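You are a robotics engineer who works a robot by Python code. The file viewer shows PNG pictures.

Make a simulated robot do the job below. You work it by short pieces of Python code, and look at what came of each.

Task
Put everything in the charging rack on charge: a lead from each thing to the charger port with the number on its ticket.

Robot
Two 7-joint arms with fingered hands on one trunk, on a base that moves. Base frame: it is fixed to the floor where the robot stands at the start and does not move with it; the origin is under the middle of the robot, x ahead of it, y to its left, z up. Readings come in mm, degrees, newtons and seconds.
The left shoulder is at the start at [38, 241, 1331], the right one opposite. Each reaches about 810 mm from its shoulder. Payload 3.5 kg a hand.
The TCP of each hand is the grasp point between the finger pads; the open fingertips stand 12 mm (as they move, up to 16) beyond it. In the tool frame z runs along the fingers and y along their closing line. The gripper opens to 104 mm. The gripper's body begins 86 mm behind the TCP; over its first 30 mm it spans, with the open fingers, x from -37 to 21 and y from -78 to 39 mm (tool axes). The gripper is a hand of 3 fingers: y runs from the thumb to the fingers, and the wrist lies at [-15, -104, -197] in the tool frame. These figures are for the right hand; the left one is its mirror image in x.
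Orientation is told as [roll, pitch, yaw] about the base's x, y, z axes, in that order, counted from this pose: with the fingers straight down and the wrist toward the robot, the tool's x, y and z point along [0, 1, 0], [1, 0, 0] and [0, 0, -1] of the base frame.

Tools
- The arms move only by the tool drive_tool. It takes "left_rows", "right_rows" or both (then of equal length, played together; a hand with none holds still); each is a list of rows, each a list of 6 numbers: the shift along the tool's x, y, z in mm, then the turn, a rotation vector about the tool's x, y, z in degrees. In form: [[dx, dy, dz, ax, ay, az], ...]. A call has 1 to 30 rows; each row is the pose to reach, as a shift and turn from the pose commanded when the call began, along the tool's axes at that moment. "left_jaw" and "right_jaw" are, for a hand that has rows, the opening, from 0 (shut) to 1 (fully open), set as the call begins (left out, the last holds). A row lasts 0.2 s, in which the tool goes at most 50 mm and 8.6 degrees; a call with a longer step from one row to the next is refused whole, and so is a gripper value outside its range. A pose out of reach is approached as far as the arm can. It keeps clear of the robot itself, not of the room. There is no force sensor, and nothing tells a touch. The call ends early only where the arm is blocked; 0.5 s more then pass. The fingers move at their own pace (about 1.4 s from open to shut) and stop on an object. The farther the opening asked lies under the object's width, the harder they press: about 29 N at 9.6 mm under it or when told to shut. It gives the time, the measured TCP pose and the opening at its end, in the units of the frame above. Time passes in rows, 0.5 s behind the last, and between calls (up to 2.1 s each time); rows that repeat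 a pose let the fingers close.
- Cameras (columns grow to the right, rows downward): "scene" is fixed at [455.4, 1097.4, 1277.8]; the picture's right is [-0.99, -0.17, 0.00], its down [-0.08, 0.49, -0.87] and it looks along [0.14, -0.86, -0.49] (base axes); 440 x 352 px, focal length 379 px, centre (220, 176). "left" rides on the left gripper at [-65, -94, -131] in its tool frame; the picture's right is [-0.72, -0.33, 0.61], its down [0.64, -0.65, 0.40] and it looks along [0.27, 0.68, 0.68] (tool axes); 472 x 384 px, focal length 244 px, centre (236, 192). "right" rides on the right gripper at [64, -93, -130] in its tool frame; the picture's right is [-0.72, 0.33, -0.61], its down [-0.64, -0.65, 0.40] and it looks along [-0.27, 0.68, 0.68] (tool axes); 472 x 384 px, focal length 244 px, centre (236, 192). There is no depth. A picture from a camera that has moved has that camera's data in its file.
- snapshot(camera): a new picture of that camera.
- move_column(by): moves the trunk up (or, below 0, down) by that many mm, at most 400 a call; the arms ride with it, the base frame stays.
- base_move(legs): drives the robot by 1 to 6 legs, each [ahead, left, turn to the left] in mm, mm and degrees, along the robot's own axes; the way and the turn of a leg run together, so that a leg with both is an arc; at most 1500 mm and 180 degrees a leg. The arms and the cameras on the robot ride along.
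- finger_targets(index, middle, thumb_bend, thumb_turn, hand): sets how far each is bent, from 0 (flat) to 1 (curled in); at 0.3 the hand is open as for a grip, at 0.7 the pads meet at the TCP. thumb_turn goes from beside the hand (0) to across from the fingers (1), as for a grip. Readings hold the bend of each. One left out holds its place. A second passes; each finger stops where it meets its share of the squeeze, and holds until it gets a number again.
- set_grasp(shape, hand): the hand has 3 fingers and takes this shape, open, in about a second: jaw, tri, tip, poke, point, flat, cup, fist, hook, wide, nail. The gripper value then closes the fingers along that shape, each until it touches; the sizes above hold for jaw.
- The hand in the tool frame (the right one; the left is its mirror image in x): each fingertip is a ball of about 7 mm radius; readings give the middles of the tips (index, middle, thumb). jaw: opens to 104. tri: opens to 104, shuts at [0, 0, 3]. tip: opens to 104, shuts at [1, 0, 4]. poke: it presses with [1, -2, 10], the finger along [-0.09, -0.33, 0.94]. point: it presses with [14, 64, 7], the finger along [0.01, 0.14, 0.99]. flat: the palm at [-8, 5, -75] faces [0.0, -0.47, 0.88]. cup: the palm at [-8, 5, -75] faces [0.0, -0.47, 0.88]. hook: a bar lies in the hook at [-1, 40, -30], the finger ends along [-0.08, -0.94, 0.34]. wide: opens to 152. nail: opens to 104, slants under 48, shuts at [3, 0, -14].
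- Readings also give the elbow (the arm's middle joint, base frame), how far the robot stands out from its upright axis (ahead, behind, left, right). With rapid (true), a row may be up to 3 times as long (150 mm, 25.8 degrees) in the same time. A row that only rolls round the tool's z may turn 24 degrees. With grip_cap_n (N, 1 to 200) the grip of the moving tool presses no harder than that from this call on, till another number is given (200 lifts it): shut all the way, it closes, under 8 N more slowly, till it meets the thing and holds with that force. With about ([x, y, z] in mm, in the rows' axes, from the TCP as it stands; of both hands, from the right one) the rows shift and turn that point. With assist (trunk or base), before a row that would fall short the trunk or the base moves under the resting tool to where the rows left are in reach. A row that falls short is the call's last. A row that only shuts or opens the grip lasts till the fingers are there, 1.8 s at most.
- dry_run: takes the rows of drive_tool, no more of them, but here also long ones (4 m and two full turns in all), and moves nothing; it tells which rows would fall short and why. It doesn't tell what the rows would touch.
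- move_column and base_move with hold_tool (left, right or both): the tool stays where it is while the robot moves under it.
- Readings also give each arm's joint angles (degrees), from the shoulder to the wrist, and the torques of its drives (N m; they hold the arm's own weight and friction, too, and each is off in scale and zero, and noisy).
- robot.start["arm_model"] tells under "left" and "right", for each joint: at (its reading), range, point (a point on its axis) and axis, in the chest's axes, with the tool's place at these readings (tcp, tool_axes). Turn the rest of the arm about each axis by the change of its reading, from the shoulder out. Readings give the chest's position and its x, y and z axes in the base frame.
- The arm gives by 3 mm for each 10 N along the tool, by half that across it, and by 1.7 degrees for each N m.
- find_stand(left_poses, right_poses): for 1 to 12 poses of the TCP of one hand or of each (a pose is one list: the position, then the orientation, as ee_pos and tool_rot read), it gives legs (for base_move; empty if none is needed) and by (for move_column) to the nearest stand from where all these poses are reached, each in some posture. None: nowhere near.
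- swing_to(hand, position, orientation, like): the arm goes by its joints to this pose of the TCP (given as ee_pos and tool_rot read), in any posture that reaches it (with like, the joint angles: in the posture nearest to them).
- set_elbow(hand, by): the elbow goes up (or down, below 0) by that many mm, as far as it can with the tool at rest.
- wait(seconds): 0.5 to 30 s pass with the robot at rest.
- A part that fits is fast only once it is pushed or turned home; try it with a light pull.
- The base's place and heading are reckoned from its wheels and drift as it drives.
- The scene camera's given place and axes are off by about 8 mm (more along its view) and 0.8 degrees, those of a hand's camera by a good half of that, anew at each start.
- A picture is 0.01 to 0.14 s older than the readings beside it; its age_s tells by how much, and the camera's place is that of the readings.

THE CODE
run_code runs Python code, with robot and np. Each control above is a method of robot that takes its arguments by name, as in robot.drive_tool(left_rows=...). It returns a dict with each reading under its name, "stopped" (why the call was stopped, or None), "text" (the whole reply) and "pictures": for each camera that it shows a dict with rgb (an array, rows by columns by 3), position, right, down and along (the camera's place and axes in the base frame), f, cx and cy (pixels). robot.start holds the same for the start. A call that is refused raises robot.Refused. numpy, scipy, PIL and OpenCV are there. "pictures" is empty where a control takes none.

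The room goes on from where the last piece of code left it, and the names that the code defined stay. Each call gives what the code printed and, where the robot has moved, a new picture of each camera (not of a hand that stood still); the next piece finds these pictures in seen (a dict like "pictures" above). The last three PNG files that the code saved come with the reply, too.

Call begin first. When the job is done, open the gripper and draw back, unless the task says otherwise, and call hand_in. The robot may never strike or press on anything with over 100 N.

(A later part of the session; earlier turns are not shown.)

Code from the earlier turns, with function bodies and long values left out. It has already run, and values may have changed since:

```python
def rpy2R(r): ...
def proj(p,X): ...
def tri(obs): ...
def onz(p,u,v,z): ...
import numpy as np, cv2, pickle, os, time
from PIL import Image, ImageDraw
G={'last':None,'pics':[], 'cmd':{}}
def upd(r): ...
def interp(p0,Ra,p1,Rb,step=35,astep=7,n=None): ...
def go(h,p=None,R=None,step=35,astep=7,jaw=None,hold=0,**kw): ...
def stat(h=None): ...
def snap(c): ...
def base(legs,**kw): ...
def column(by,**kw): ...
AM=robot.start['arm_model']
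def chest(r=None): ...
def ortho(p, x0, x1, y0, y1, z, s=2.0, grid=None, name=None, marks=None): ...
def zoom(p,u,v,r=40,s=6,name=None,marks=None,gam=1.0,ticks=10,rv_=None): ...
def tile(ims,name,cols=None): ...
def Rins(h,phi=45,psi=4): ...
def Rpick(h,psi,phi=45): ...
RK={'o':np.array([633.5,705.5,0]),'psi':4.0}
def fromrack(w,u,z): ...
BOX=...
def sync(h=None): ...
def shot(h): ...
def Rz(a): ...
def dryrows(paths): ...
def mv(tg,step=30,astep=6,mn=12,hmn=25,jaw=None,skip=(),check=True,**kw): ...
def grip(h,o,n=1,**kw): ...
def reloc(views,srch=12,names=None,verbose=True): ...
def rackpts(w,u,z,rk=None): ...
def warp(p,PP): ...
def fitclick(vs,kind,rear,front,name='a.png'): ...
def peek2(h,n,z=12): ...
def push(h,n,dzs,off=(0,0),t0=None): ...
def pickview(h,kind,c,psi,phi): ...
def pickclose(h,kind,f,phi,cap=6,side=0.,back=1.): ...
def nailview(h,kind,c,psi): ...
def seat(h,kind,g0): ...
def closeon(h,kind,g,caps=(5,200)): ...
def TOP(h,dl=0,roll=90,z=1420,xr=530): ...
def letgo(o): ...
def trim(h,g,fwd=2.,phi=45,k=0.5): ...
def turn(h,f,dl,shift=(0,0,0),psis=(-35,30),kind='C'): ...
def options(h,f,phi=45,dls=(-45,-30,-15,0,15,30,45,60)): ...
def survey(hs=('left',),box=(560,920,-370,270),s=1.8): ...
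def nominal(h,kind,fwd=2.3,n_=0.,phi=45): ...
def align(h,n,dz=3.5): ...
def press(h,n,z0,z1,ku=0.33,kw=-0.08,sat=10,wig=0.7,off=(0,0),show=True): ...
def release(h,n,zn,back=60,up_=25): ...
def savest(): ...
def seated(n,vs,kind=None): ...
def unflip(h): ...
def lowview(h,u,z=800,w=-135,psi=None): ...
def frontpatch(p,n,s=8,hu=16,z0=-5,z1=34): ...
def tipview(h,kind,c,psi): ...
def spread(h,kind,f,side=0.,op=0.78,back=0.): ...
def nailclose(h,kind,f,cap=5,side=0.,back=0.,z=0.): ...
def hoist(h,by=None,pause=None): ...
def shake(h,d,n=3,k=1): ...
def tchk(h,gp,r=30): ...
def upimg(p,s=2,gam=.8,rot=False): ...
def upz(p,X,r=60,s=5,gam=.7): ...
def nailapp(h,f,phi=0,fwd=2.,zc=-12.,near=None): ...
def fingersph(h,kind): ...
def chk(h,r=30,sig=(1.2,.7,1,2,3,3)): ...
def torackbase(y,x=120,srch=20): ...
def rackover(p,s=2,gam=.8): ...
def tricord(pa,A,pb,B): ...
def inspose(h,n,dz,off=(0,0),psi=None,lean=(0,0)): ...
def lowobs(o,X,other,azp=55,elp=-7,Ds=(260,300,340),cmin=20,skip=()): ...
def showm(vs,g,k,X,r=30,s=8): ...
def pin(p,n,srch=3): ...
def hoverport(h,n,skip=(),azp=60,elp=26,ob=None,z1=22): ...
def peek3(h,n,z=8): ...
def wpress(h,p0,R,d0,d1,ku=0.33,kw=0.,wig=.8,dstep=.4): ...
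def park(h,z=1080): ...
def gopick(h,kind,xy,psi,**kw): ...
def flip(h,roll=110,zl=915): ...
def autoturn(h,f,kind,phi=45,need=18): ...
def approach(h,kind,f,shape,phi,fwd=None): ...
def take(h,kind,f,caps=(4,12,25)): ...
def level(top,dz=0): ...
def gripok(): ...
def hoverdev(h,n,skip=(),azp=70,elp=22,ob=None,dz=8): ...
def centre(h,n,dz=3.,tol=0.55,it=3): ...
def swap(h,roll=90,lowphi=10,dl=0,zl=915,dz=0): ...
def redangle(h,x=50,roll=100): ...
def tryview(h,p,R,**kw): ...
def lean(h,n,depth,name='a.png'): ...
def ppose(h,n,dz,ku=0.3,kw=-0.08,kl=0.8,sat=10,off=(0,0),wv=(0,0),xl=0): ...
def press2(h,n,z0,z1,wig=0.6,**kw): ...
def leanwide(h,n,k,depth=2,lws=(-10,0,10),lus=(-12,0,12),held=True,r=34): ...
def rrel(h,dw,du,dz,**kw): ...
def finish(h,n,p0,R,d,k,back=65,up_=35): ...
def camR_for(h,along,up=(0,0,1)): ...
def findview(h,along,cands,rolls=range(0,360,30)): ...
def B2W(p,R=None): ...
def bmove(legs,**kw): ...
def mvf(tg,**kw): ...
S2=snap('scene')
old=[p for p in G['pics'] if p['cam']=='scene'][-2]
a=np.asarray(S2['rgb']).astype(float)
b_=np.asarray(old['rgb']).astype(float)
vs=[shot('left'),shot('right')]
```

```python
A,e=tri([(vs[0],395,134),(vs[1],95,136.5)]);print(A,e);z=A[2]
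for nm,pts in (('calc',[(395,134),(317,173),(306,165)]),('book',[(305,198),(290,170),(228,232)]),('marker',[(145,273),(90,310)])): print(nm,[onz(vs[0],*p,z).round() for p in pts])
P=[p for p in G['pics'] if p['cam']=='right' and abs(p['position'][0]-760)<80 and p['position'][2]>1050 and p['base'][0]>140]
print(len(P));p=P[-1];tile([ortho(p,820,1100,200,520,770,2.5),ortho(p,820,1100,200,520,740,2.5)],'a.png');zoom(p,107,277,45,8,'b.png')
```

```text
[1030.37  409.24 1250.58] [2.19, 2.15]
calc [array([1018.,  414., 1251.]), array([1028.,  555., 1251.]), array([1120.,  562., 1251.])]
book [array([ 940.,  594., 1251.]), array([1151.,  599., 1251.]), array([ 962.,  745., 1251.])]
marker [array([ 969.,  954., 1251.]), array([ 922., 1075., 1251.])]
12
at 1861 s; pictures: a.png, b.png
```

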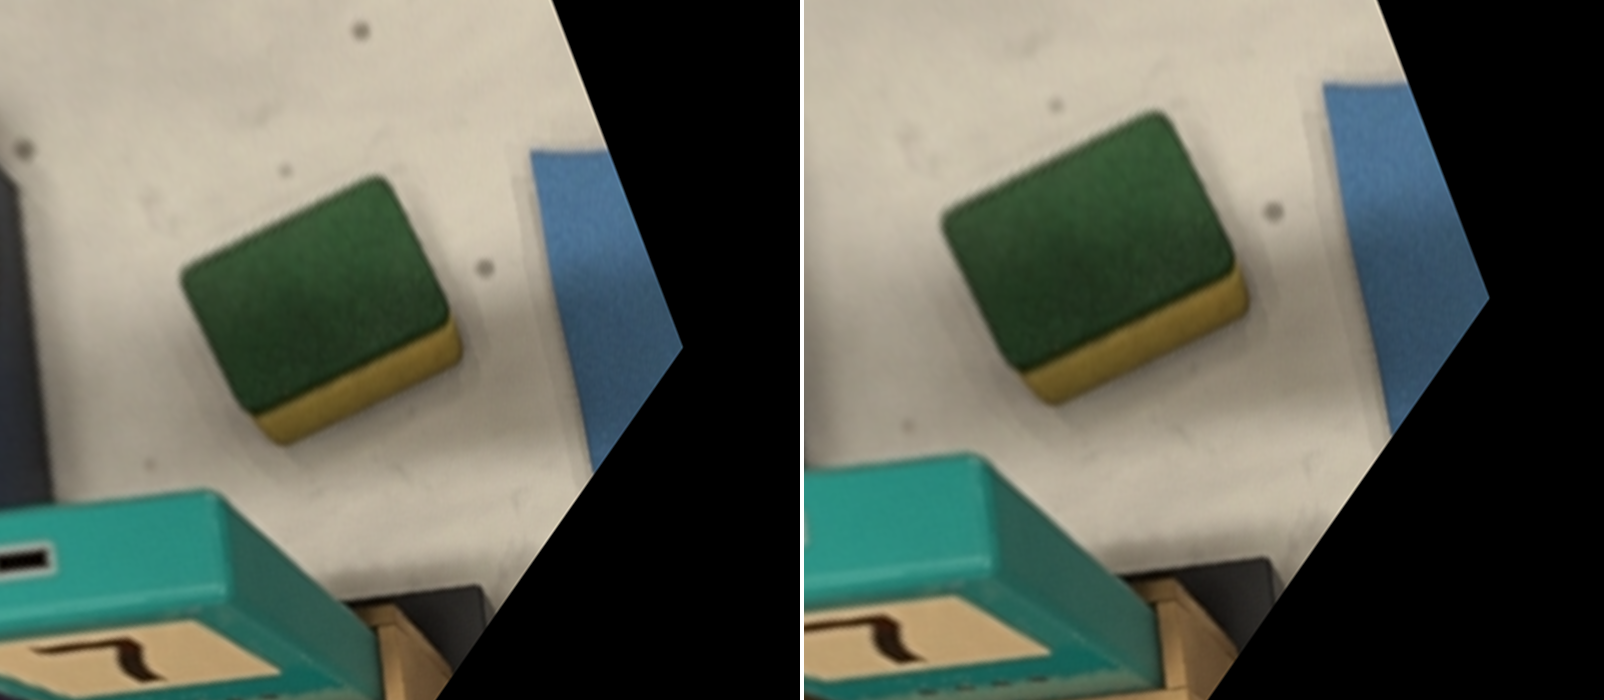

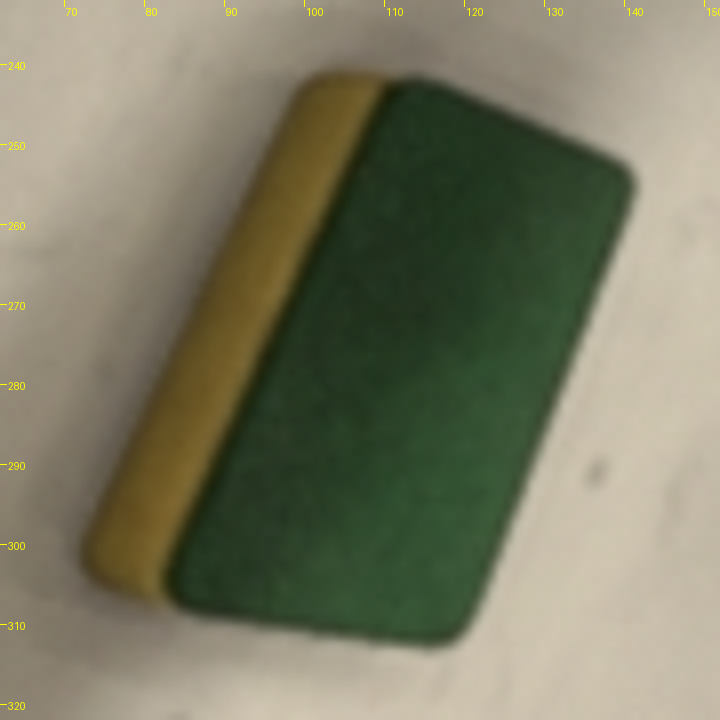

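```python
src='''
def B2W(p,R=None):
    b=G['last']['robot x, y, heading'];Rr=Rz(b[2]);P=np.array([b[0],b[1],0])+Rr@np.array(p,float);return P if R is None else (P,Rr@R)
def bmove(legs,**kw):
    r=base(legs,**kw)
    if r['stopped']: raise Exception('base stopped')
def bto(x,y,th=None,**kw):
    b=G['last']['robot x, y, heading'];d=Rz(-b[2])@np.array([x-b[0],y-b[1],0]);legs=[]
    if np.linalg.norm(d)>3: legs.append([float(d[0]),float(d[1]),0])
    if th is not None and abs(th-b[2])>0.8: legs.append([0,0,float(th-b[2])])
    if legs: bmove(legs,**kw)
def mvf(tg,**kw): return mv(tg,skip=tuple(BOX),**kw)
def elbows(hs=('left','right'),by=-150):
    for h in hs: upd(robot.set_elbow(hand=h,by=by))
    sync();print('out',G['last']['stands out'],G['last']['left_elbow'],G['last']['right_elbow'])
'''
open('/workdir/lib30.py','w').write(src);exec(src)
mv({'left':[(np.array([620,620,1180.]),rpy2R([-15,-25,0])),(np.array([520,600,1000.]),Rpick('left',-90,10)),B2W([335,200,890],rpy2R([0,0,0]))],'right':[(np.array([620,160,1180.]),rpy2R([15,-25,0])),(np.array([520,160,1000.]),Rpick('right',90,10)),B2W([335,-200,890],rpy2R([0,0,0]))]},step=25)
elbows();stat()
```

```text
out [381.0, 240.0, 352.0, 363.0] [112.2, 675.9, 982.3] [122.5, 78.4, 984.6]
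left [466.3 585.6 888.8] [-0.1 -0.3  0.7] open 6.2 err [0. 0. 0.] [0. 0. 0.] q [-13.  11. -13. 138.  -4. -82.  17.]
right [474.8 185.5 890.4] [-0.2 -0.2  1.1] open 6.9 err [0. 0. 0.] [0. 0. 0.] q [-12.  13. -12. 137.  -2. -82.  18.]
base [133.9, 381.0, 0.8] chest [160.7, 384.8, 1275.8] [0.9969, 0.0109, -0.0784] out [381.0, 240.0, 352.0, 363.0] t 1867.0
at 1867 s; pictures: scene, right, left
```

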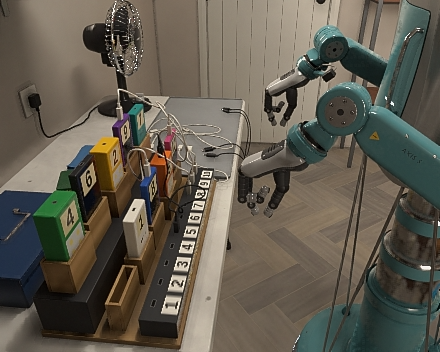

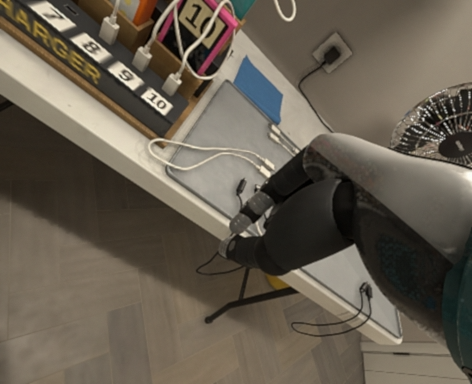

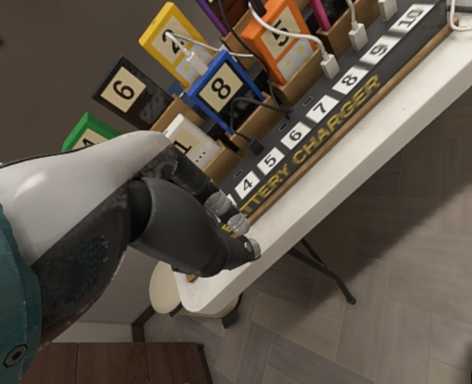

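```python
bmove([[0,0,84]]);bto(160,850,85);stat()
v=shot('left');print(onz(v,236,192,7));upimg(v,2,.7).save('a.png')
for z,a in ((780,320),(680,290),(580,250)):
    mvf({'left':B2W([a,225,z],rpy2R([0,0,0])),'right':B2W([a,-225,z],rpy2R([0,0,0]))},step=15);print(G['last']['stands out'],G['last']['left_elbow'],G['last']['right_elbow'])
elbows();stat()
```

```text
left [  -7.2 1207.1  888.3] [-0.1 -0.2 84.7] open 6.2 err [0. 0. 0.] [0. 0. 0.] q [-13.  11. -13. 138.  -4. -82.  17.]
right [ 391.9 1171.4  889.1] [-0.2 -0.1 85.1] open 6.9 err [0. 0. 0.] [0. 0. 0.] q [-12.  13. -12. 137.  -2. -82.  18.]
base [157.2, 854.8, 84.8] chest [160.2, 882.2, 1275.8] [0.0928, 0.9926, -0.0788] out [382.0, 240.0, 351.0, 364.0] t 1874.0
[-260.5 2163.3    7. ]
[365.0, 240.0, 377.0, 374.0] [-161.0, 829.0, 997.4] [465.5, 773.1, 999.1]
[335.0, 240.0, 353.0, 359.0] [-141.6, 820.3, 996.6] [451.3, 767.1, 995.7]
[295.0, 240.0, 319.0, 320.0] [-108.2, 837.4, 984.9] [420.1, 789.9, 988.3]
out [294.0, 240.0, 319.0, 320.0] [-108.2, 837.4, 984.9] [420.1, 789.9, 988.3]
left [ -44.1 1124.   580.3] [-0.1  0.3 84.9] open 6.2 err [0. 0. 0.] [0. 0. 0.] q [-18.   6.  -8.  70. -20. -12.  28.]
right [ 402.5 1082.8  581.6] [ 0.3 -0.1 84.7] open 6.9 err [0. 0. 0.] [0. 0. 0.] q [-18.   6.  -9.  71. -20. -12.  29.]
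base [157.2, 855.1, 84.8] chest [159.9, 882.3, 1276.2] [0.0928, 0.9926, -0.0781] out [294.0, 240.0, 319.0, 320.0] t 1881.6
at 1882 s; pictures: scene, right, left, a.png
```

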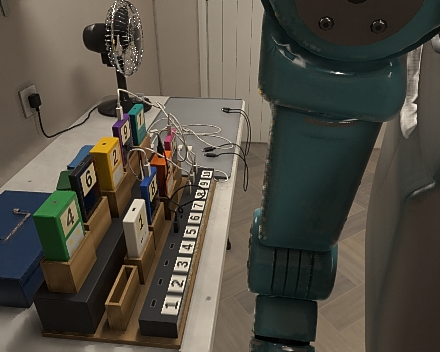

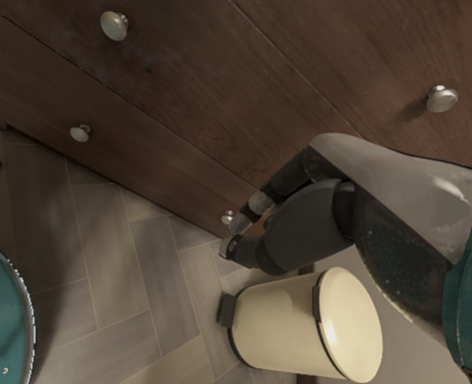

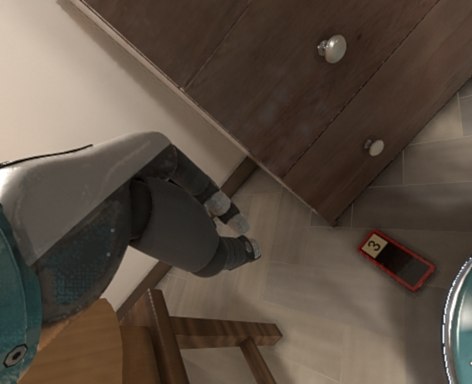

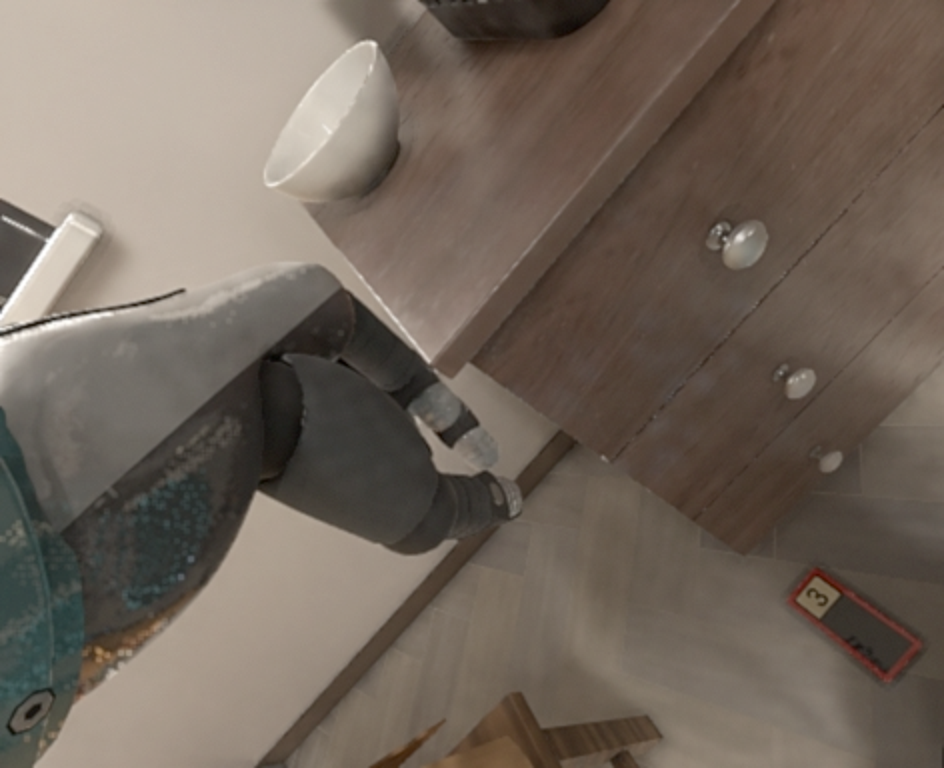

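```python
for by in (-150,-120,-110):
    r=column(by);print(G['last']['chest position'],G['last']['stands out'],G['last']['left_elbow'],G['last']['right_elbow'],G['last']['left_ee_pos'],G['last']['left_tool_rot'])
    if r['stopped']: break
c,C=chest();sh=c+C@np.array(AM['left']['point'][1]);print('shoulder',sh);vs=[shot('left'),shot('right')]
def lowest(h,R,tp,xy):
    lo,hi=-60,150
    for i in range(8):
        z=(lo+hi)/2;p=np.array([xy[0],xy[1],z])-R@np.array(tp,float);ok=dryrows({h:interp(*G['cmd'][h],p,R,40,10)}) is None
        lo,hi=(lo,z) if ok else (z,hi)
    return hi
for tilt,tp in ((22,(0,14,93)),(26,(0,31,81)),(0,(0,30,125)),(28,(0,0,0))):
    R=Rz(85)@rpy2R([0,tilt,0]);off=R@(np.array(tp)-[15,-104,-197.]);print(tilt,tp,off.round(),lowest('left',R,tp,sh[:2]+off[:2]))
tile([upimg(v,2,.6) for v in vs],'a.png')
```

```text
[164.4, 924.2, 1127.4] [294.0, 240.0, 297.0, 298.0] [-94.5, 850.3, 845.3] [405.1, 800.3, 846.0] [-43.1, 1124.4, 429.8] [0.3, 0.3, 84.8]
[169.5, 975.1, 1005.2] [303.0, 240.0, 293.0, 294.0] [-85.3, 864.6, 740.0] [398.5, 819.8, 739.8] [-44.3, 1124.4, 309.8] [0.3, 0.4, 84.7]
[174.3, 1023.6, 906.0] [351.0, 240.0, 294.0, 293.0] [-78.5, 881.9, 652.9] [400.0, 840.2, 652.1] [-43.3, 1123.8, 211.5] [0.3, 0.4, 84.8]
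shoulder [ -63.53 1063.53  896.53]
22 (0, 14, 93) [  15.   -1. -313.] 22.03125
26 (0, 31, 81) [  15.   -2. -309.] 24.4921875
0 (0, 30, 125) [  27.  132. -322.] 13.0078125
28 (0, 0, 0) [  15.   -2. -223.] 110.625
at 1888 s; pictures: scene, right, left, a.png
```

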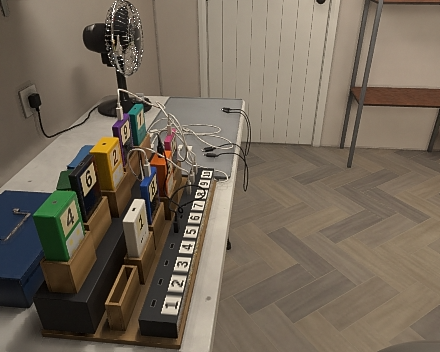

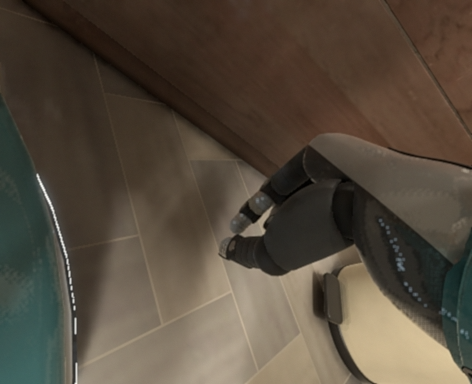

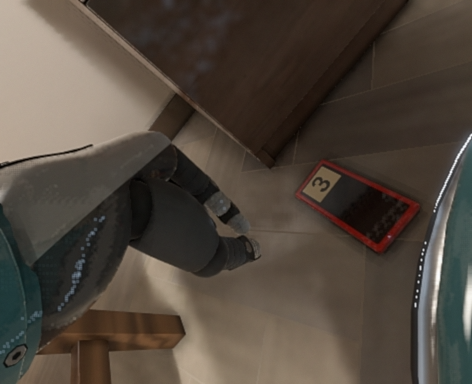

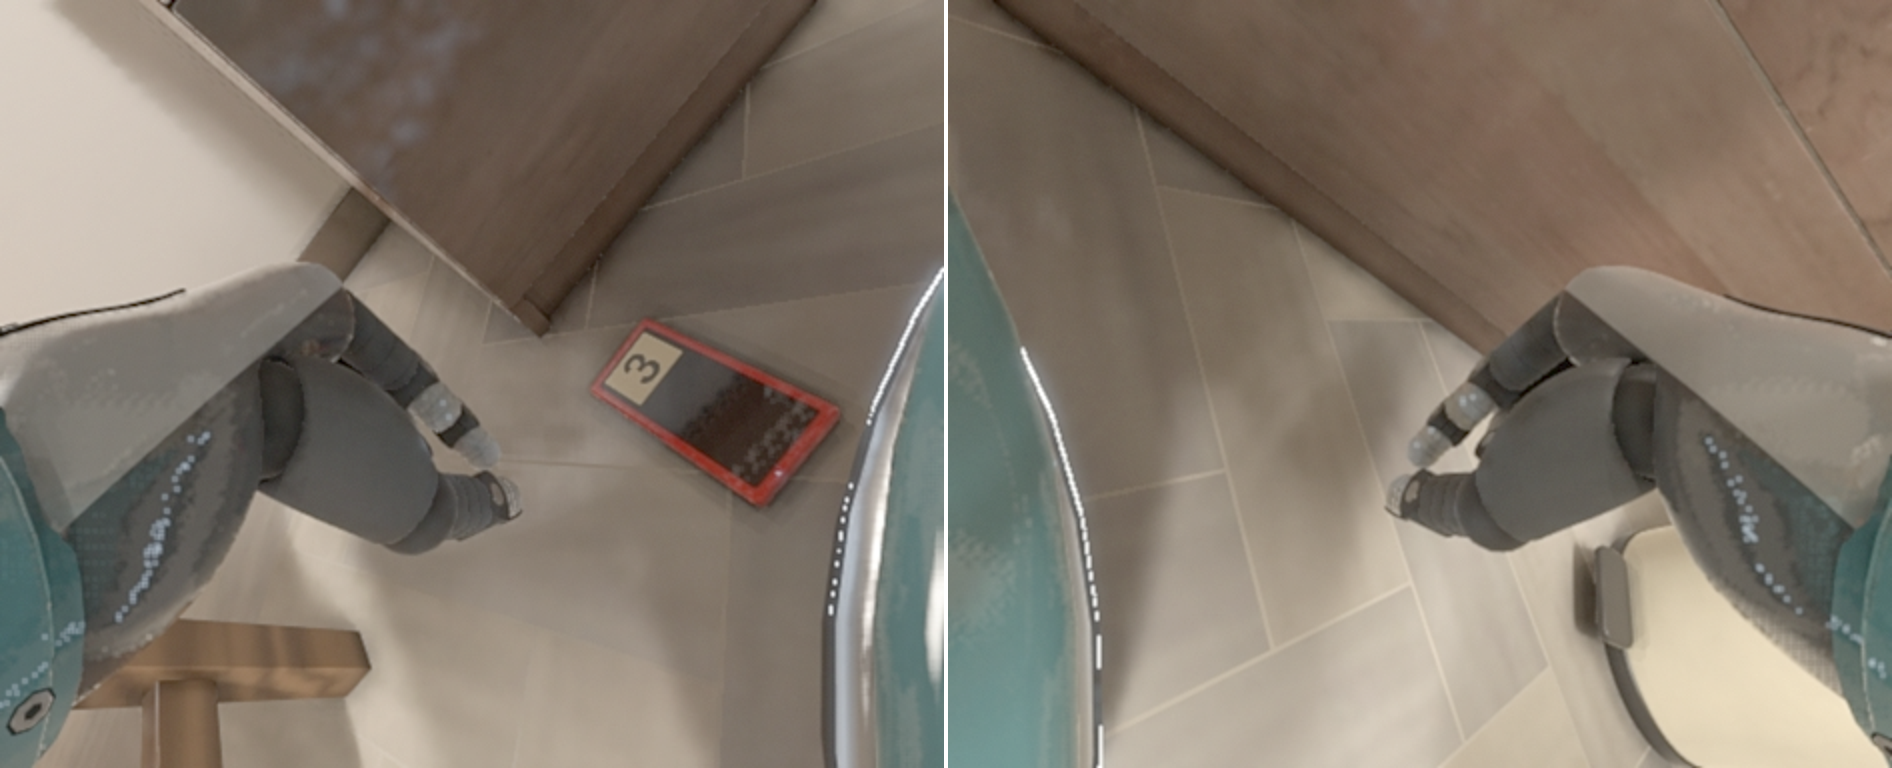

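```python
R=Rz(85)@rpy2R([0,28,0]);print(dryrows({'left':interp(*G['cmd']['left'],np.array([sh[0]+15,sh[1],95]),R,40,10)}))
v1=vs[0];mvf({'left':(np.array([-10,1170,190.]),Rz(70)@rpy2R([0,-15,0]))},step=12);v2=shot('left');print(G['last']['stands out'],G['last']['left_elbow'])
tile([zoom(v1,330,170,100,4,gam=.55),zoom(v2,*proj(v2,[20,1270,0]),100,4,gam=.55)],'a.png')
```

```text
left hand would fall short: row 4 (row 4: the arm would meet the robot's body; short by 23.0 mm and 5.0 degrees; no clear posture reaches the last pose from here; with assist the robot looks for a place from which the rows are in reach)
[351.0, 240.0, 333.0, 293.0] [-108.5, 954.3, 617.7]
at 1889 s; pictures: scene, left, a.png
```

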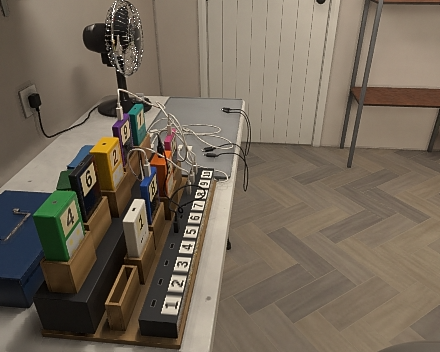

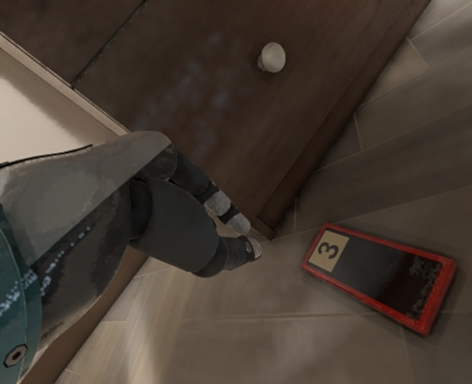

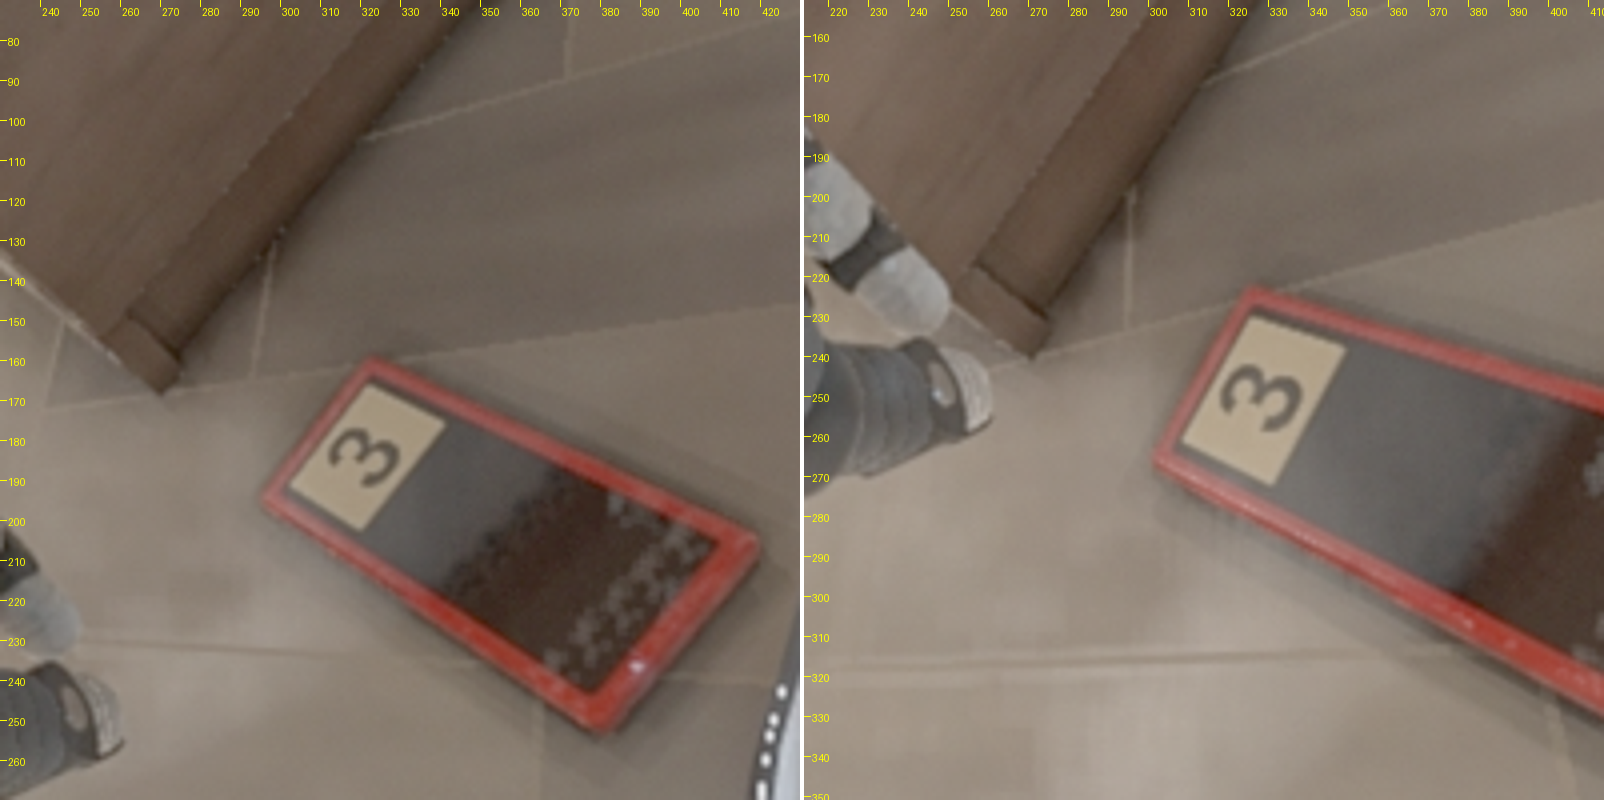

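```python
for nm,a,b in (('foot',(270.5,168),(271,240)),('foot2',(275.5,160),(275,231)),('drawer corner',(256,156),(250.5,227)),('notch',(262,148),(257,217)),('tick TR',(322.5,166),(326.5,230.5)),('tick TL',(302,191.5),(308,261.5)),('tick BL',(320,202),(331,272))):
    print(nm,*tri([(v1,*a),(v2,*b)]))
print([onz(v1,*p,0).round() for p in ((350,70),(320,104),(380,253),(419.5,211))])
def why(h,p,R):
    t=dryrows({h:interp(*G['cmd'][h],p,R,40,10)});return None if t is None else t[t.find('(')+1:][:70]
b=G['last']['robot x, y, heading']
for yaw in (0,60,-60,120):
  for da,dl in ((0,30),(0,60),(40,40),(70,0),(-40,60)):
    R=Rz(b[2]+yaw)@rpy2R([0,28,0]);xy=sh[:2]+(Rz(b[2])@[da,dl,0])[:2]+(R@np.array([-15,104,197.]))[:2];z=lowest('left',R,(0,0,0),xy);print(yaw,da,dl,round(z),why('left',np.array([xy[0],xy[1],z-3]),R))
```

```text
foot [  -8.78 1350.53    4.57] [0.21, 0.23]
foot2 [   8.15 1353.2     7.69] [0.44, 0.48]
drawer corner [ -10.03 1332.7    68.89] [0.99, 1.07]
notch [   7.34 1336.3    68.49] [0.42, 0.45]
tick TR [  54.93 1269.15    5.97] [0.34, 0.37]
tick TL [   3.33 1253.15   15.82] [0.24, 0.27]
tick BL [  11.47 1220.61   10.28] [0.27, 0.32]
[array([ 219., 1388.,    0.]), array([ 141., 1381.,    0.]), array([  19., 1117.,    0.]), array([  87., 1126.,    0.])]
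0 0 30 106 row 5: the arm would meet the robot's body; short by 14.0 mm and 4.0 d
0 0 60 92 row 5: the arm is stretched; short by 9.0 mm and 2.0 degrees; no clear
0 40 40 92 row 5: the arm is stretched; short by 6.0 mm and 2.0 degrees; no clear
0 70 0 93 row 5: the arm is stretched; short by 6.0 mm and 2.0 degrees; no clear
0 -40 60 105 row 5: the arm would meet the robot's body; short by 21.0 mm and 5.0 d
60 0 30 89 row 9: the arm is stretched; short by 6.0 mm and 2.0 degrees; no clear
60 0 60 92 row 9: the arm is stretched; short by 6.0 mm and 2.0 degrees; no clear
60 40 40 91 row 9: the arm is stretched; short by 8.0 mm and 4.0 degrees; no clear
60 70 0 93 row 9: the arm is stretched; short by 5.0 mm and 2.0 degrees; no clear
60 -40 60 93 row 9: the arm is stretched; short by 9.0 mm and 4.0 degrees; no clear
-60 0 30 89 row 7: the arm is stretched; short by 7.0 mm and 2.0 degrees; no clear
-60 0 60 92 row 7: the arm is stretched; short by 8.0 mm and 2.0 degrees; no clear
-60 40 40 91 row 7: the arm is stretched; short by 7.0 mm and 2.0 degrees; no clear
-60 70 0 93 row 7: the arm is stretched; short by 6.0 mm and 2.0 degrees; no clear
-60 -40 60 93 row 7: the arm is stretched; short by 8.0 mm and 2.0 degrees; no clear
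120 0 30 89 row 14: the arm is stretched; short by 7.0 mm and 5.0 degrees; no clea
120 0 60 92 row 14: the arm is stretched; short by 7.0 mm and 5.0 degrees; no clea
120 40 40 92 row 14: the arm is stretched; short by 6.0 mm and 5.0 degrees; no clea
120 70 0 93 row 14: the arm is stretched; short by 6.0 mm and 5.0 degrees; no clea
120 -40 60 93 row 14: the arm is stretched; short by 7.0 mm and 4.0 degrees; no clea
at 1889 s; pictures: scene
```

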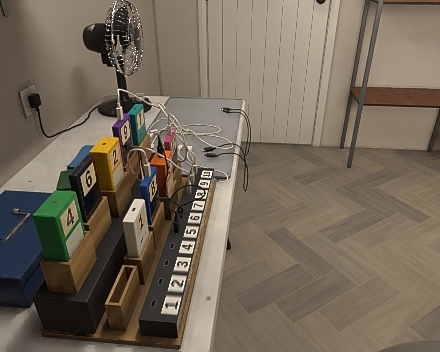

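```python
open('/workdir/notes.txt','a').write('drawers foot corner (-9,1350.5), wall az 8.5, drawer front 18 proud from z68; phone ends (53,1121.5),(27,1270). plan: borrow d4 (grip across width, left), push finger-side, pivot phone upright at corner; base (106,730,45deg).\n')
mvf({'left':B2W([250,225,211],rpy2R([0,0,0]))},step=12)
column(180);column(190);print(G['last']['stands out'],G['last']['chest position'])
for z,a in ((680,290),(780,320),(890,335)):
    mvf({'left':B2W([a,210,z],rpy2R([0,0,0])),'right':B2W([a,-210,z],rpy2R([0,0,0]))},step=15)
elbows();bto(140,660);bmove([[0,0,-G['last']['robot x, y, heading'][2]]])
mv({'left':[(np.array([520,850,1000.]),Rpick('left',-120,10)),(np.array([640,810,1080.]),Rpick('left',-174,10))],'right':[(np.array([520,480,1000.]),Rpick('right',120,20)),(np.array([610,560,1060.]),Rins('right',45,10))]},step=25)
vs=[shot('left'),shot('right')];reloc(vs,20,names=['d4','d6','d2','d1','p1','p2','p3','p4']);print(RK);tile([rackover(p) for p in vs],'a.png')
```

```text
[295.0, 240.0, 294.0, 294.0] [160.0, 881.3, 1274.6]
out [380.0, 240.0, 315.0, 312.0] [-107.4, 856.2, 982.0] [418.3, 800.0, 981.7]
reloc n 10 shift [ 0.02  1.71  0.59 -0.29] err med/max 0.11 0.34
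reloc n 10 shift [ 0.01 -0.01  0.03 -0.01] err med/max 0.1 0.35
{'o': array([617.66, 735.11,  -0.16]), 'psi': np.float64(6.859043233346877)}
at 1915 s; pictures: scene, right, left, a.png
```

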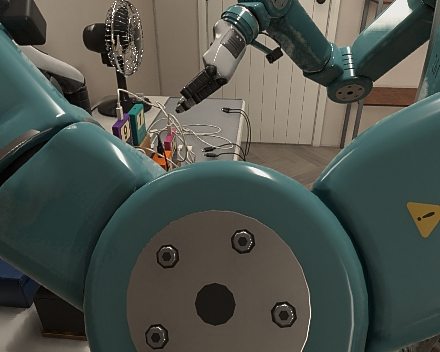

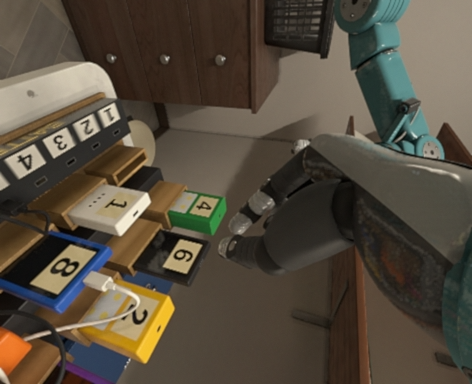

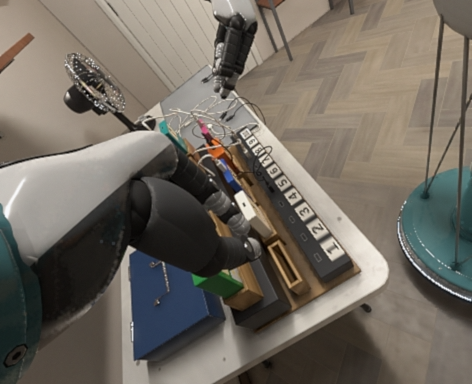

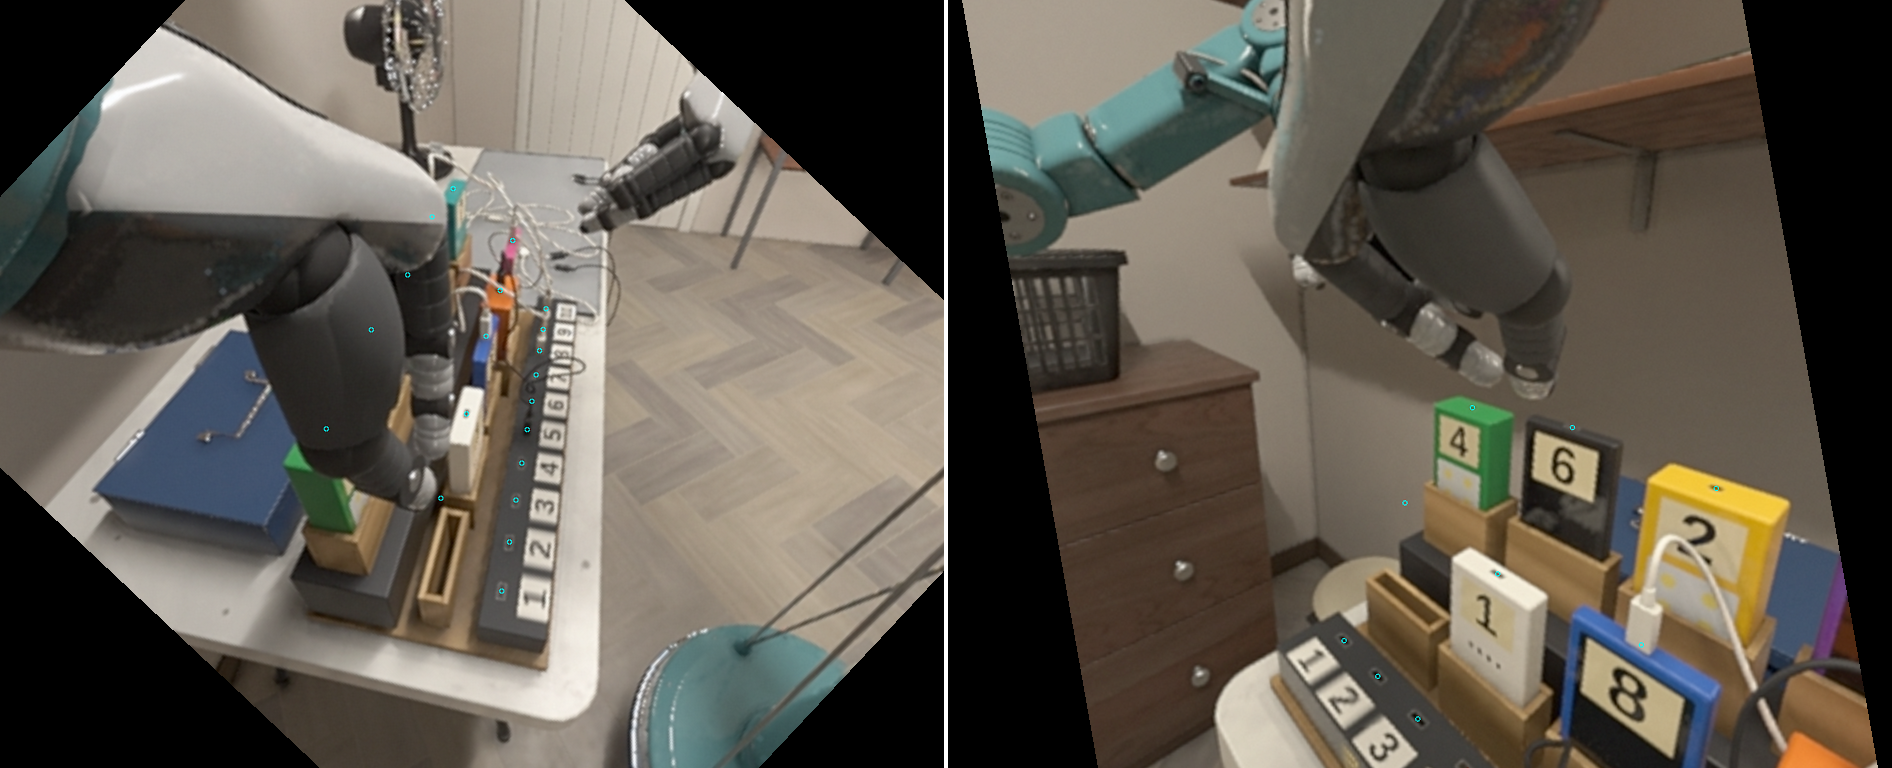

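```python
src='''
def plane(p,axis,val,a0,a1,b0,b1,s=4,grid=10,gam=.7):
    """axis 'w': image u (right) x z (up); axis 'z': u x w(up); axis 'u': w x z"""
    A=a0+(np.arange(int((a1-a0)*s))+.5)/s;B=b1-(np.arange(int((b1-b0)*s))+.5)/s;BB,AA=np.meshgrid(B,A,indexing='ij');V=np.full_like(AA,val)
    PP=rackpts(*{'w':(V,AA,BB),'z':(BB,AA,V),'u':(AA,V,BB)}[axis]);I=Image.fromarray((255*(np.clip(warp(p,PP)[0],0,255)/255)**gam).astype(np.uint8));d=ImageDraw.Draw(I,'RGBA')
    for a in np.arange(np.ceil(a0/grid)*grid,a1,grid):
        d.line([((a-a0)*s,0),((a-a0)*s,I.height)],fill=(0,255,255,50))
        if a%(2*grid)==0:d.text(((a-a0)*s+2,2),'%d'%a,fill=(255,255,0))
    for b in np.arange(np.ceil(b0/grid)*grid,b1,grid):
        d.line([(0,(b1-b)*s),(I.width,(b1-b)*s)],fill=(0,255,255,50))
        if b%(2*grid)==0:d.text((2,(b1-b)*s),'%d'%b,fill=(255,255,0))
    return I
'''
open('/workdir/lib30.py','a').write(src);exec(src)
tile([plane(vs[1],'w',113.9,-40,120,810,990),plane(vs[0],'z',812,-40,80,20,170),plane(vs[1],'z',812,-40,80,20,170)],'a.png')
```

```text
at 1915 s; pictures: a.png
```

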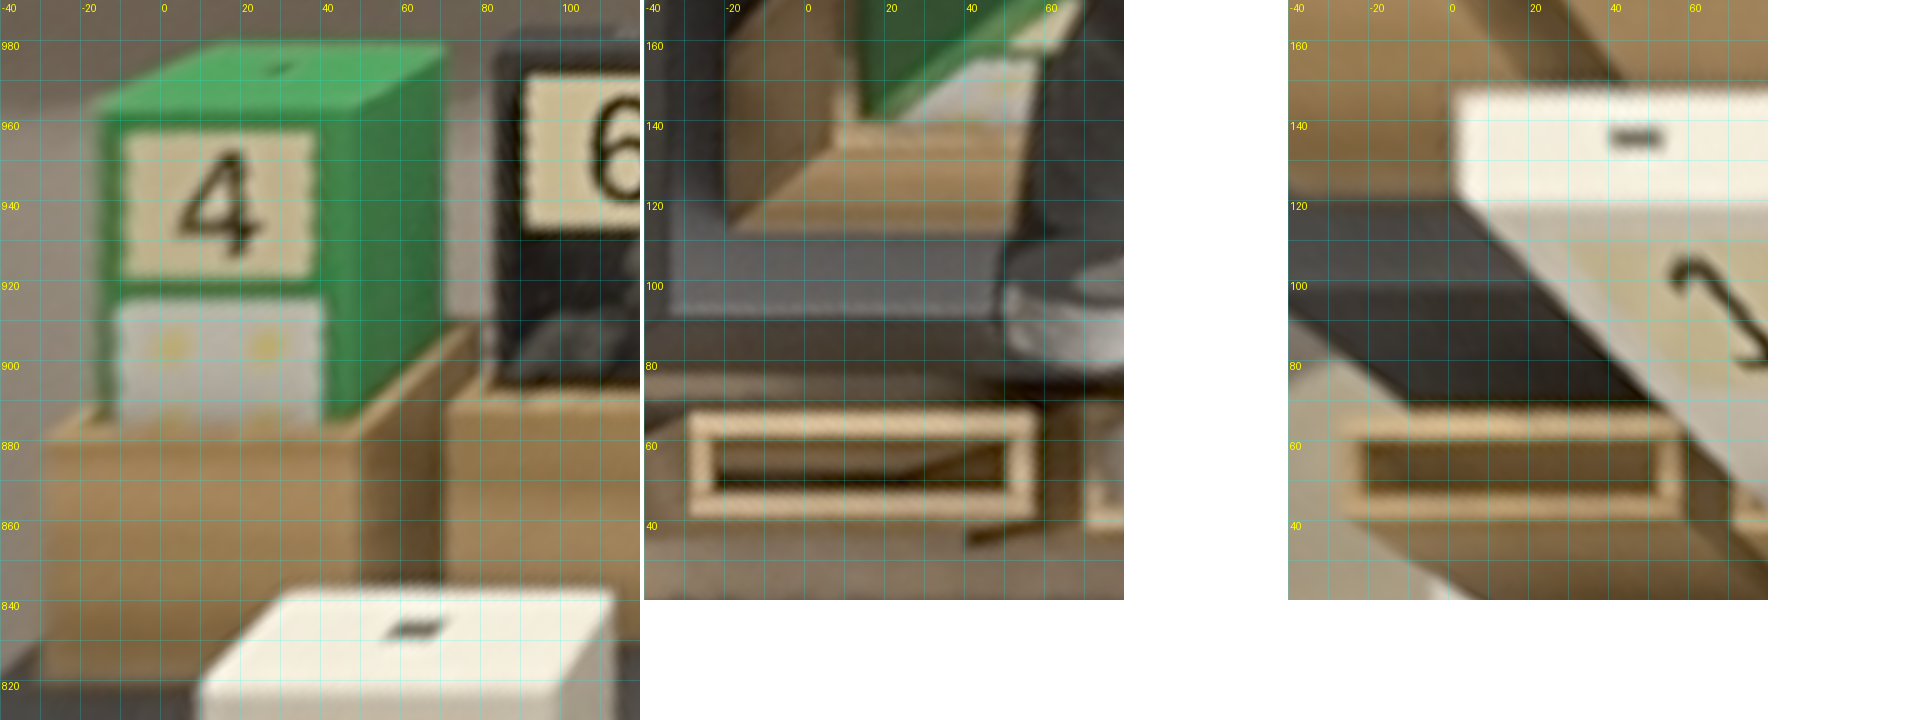

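```python
h='left';R4=Rpick(h,RK['psi']-180,0);P4=fromrack(131,15.2,953)
upd(robot.set_grasp(shape='tri',hand=h));grip(h,70/104,grip_cap_n=200)
mv({h:[(P4+[0,0,90],R4),(P4+[0,0,40],R4)],'right':(fromrack(-30,100,1010),Rins('right',30,RK['psi']-15))},step=12);print(G['last']['left_fingertips']);stat('left')
vs=[shot('left'),shot('right')];reloc(vs,4,names=['d4','d6','d2','d1','p1','p2','p3','p4']);P4=fromrack(131,15.2,953);R4=Rpick(h,RK['psi']-180,0)
go(h,P4+[0,0,20],R4,step=5);v=shot('right');tile([plane(v,'w',131,-60,120,900,1060),upz(shot('left'),P4,90,4)],'a.png')
```

```text
Traceback (most recent call last):
  File "code275", line 3, in <module>
    mv({h:[(P4+[0,0,90],R4),(P4+[0,0,40],R4)],'right':(fromrack(-30,100,1010),Rins('right',30,RK['psi']-15))},step=12);print(G['last']['left_fingertips']);stat('left')
    ~~^^^^^^^^^^^^^^^^^^^^^^^^^^^^^^^^^^^^^^^^^^^^^^^^^^^^^^^^^^^^^^^^^^^^^^^^^^^^^^^^^^^^^^^^^^^^^^^^^^^^^^^^^^^^^^^^
Exception: clearance left (4.7, 'back', 11)
at 1917 s; pictures: scene, left
```

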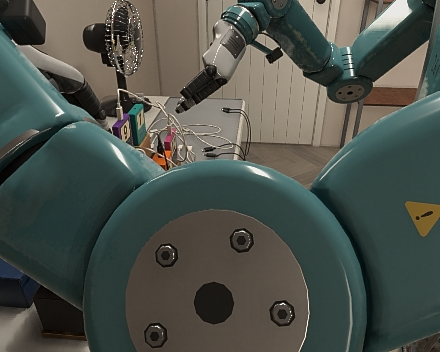

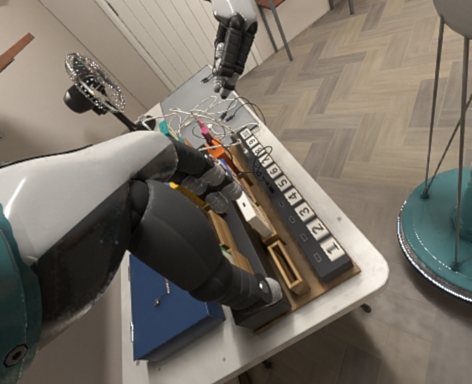

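```python
mv({h:[(P4+[0,0,90],R4),(P4+[0,0,40],R4)],'right':(fromrack(-30,110,1010),Rins('right',30,RK['psi']-15))},step=12,mn=3);print(G['last']['left_fingertips']);stat('left')
vs=[shot('left'),shot('right')];reloc(vs,4,names=['d4','d6','d2','d1','p1','p2','p3','p4']);P4=fromrack(131,15.2,953);R4=Rpick(h,RK['psi']-180,0)
go(h,P4+[0,0,26],R4,step=5);v=shot('right');tile([plane(v,'w',131,-60,120,900,1060),upz(shot('left'),P4,90,4)],'a.png')
```

```text
[[-8.1, 41.7, 4.3], [9.1, 42.0, 4.1], [0.1, -43.2, 2.6]]
left [750.2 733.  994.2] [ -0.1  -0.1 -83.3] open 69.7 err [ 0.36 -1.44  0.74] [-0.06  0.05 -0.09] q [ 76.   1. -38.  27.  71. -80. -71.]
reloc n 7 shift [0.23 0.86 0.01 0.02] err med/max 0.29 0.48
reloc n 7 shift [ 0. -0.  0.  0.] err med/max 0.29 0.49
at 1923 s; pictures: scene, right, left, a.png
```

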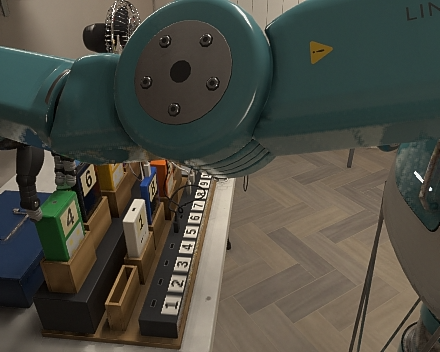

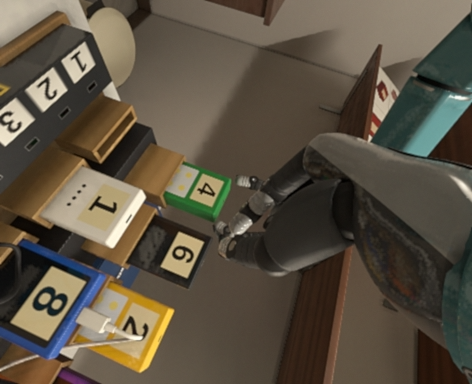

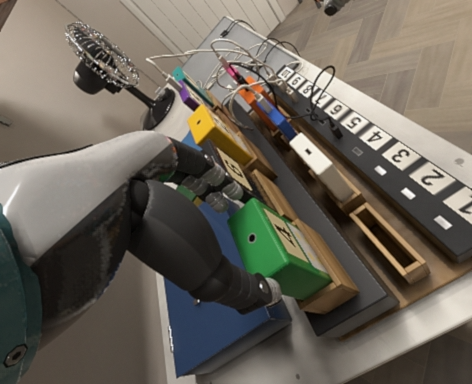

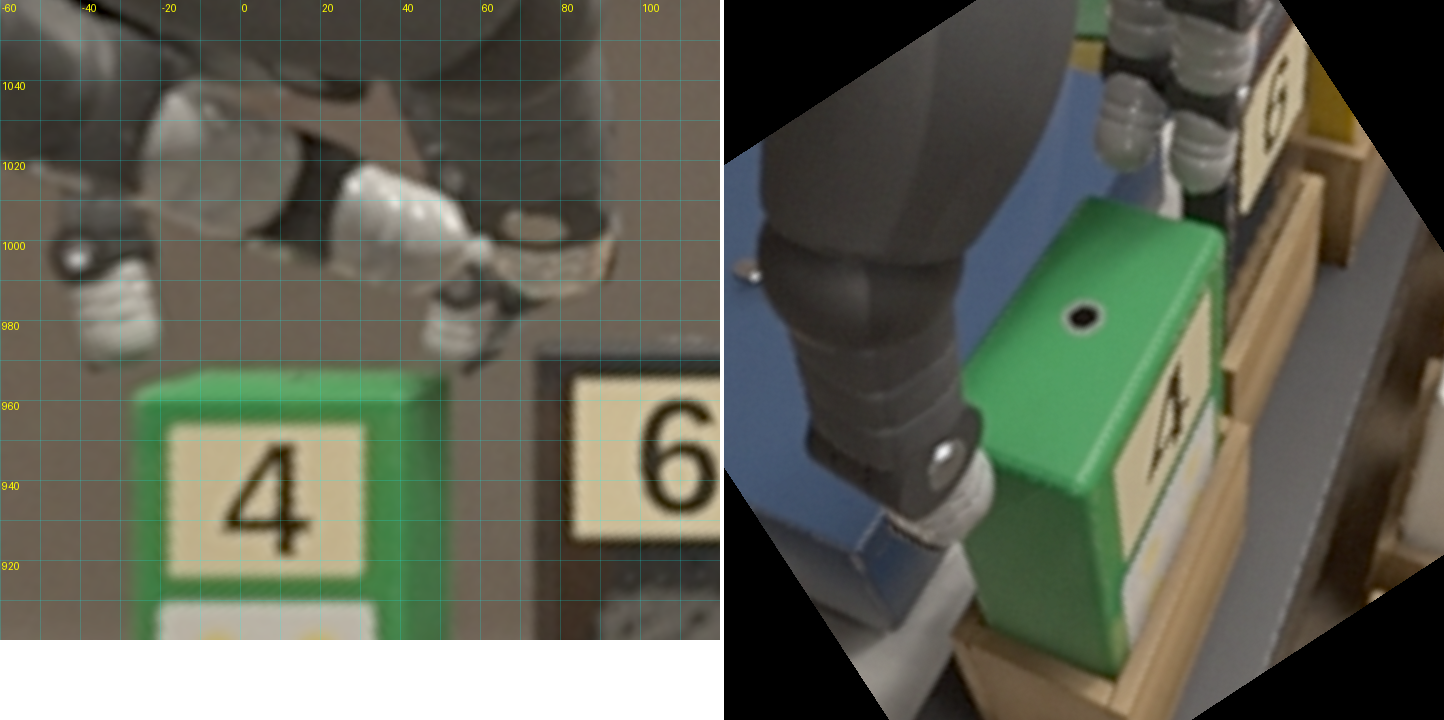

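```python
import os
stat()
a=shot('left');b=shot('right');sc=snap('scene')
upimg(a,2,.8).save('a.png');upimg(b,2,.8,True).save('b.png');upimg(sc,2,.8).save('c.png')
print(P4,RK,G['last']['left_fingertips'],G['last']['left_shape'])
```

```text
left [750.5 737.9 978.2] [  0.3   0.1 -82.8] open 69.7 err [ 0.49  0.87 -0.43] [ 0.09 -0.19  0.21] q [ 74.   2. -38.  28.  71. -78. -72.]
right [ 600.6  621.6 1010.7] [-60.    0.2  81.6] open 6.9 err [-0.89 -0.55  1.1 ] [-0.14  0.02 -0.12] q [ 13.  13. -38. 128.   2. -61. -56.]
base [142.3, 656.6, 0.8] chest [168.4, 659.6, 1276.0] [0.9968, 0.0162, -0.0783] out [660.0, 240.0, 306.0, 363.0] t 1922.6
[749.75 736.56 952.86] {'o': array([617.87, 735.97,  -0.14]), 'psi': np.float64(6.873041976190806)} [[-8.1, 41.7, 4.3], [9.1, 42.0, 4.1], [0.1, -43.2, 2.6]] tri
at 1923 s; pictures: a.png, b.png, c.png
```

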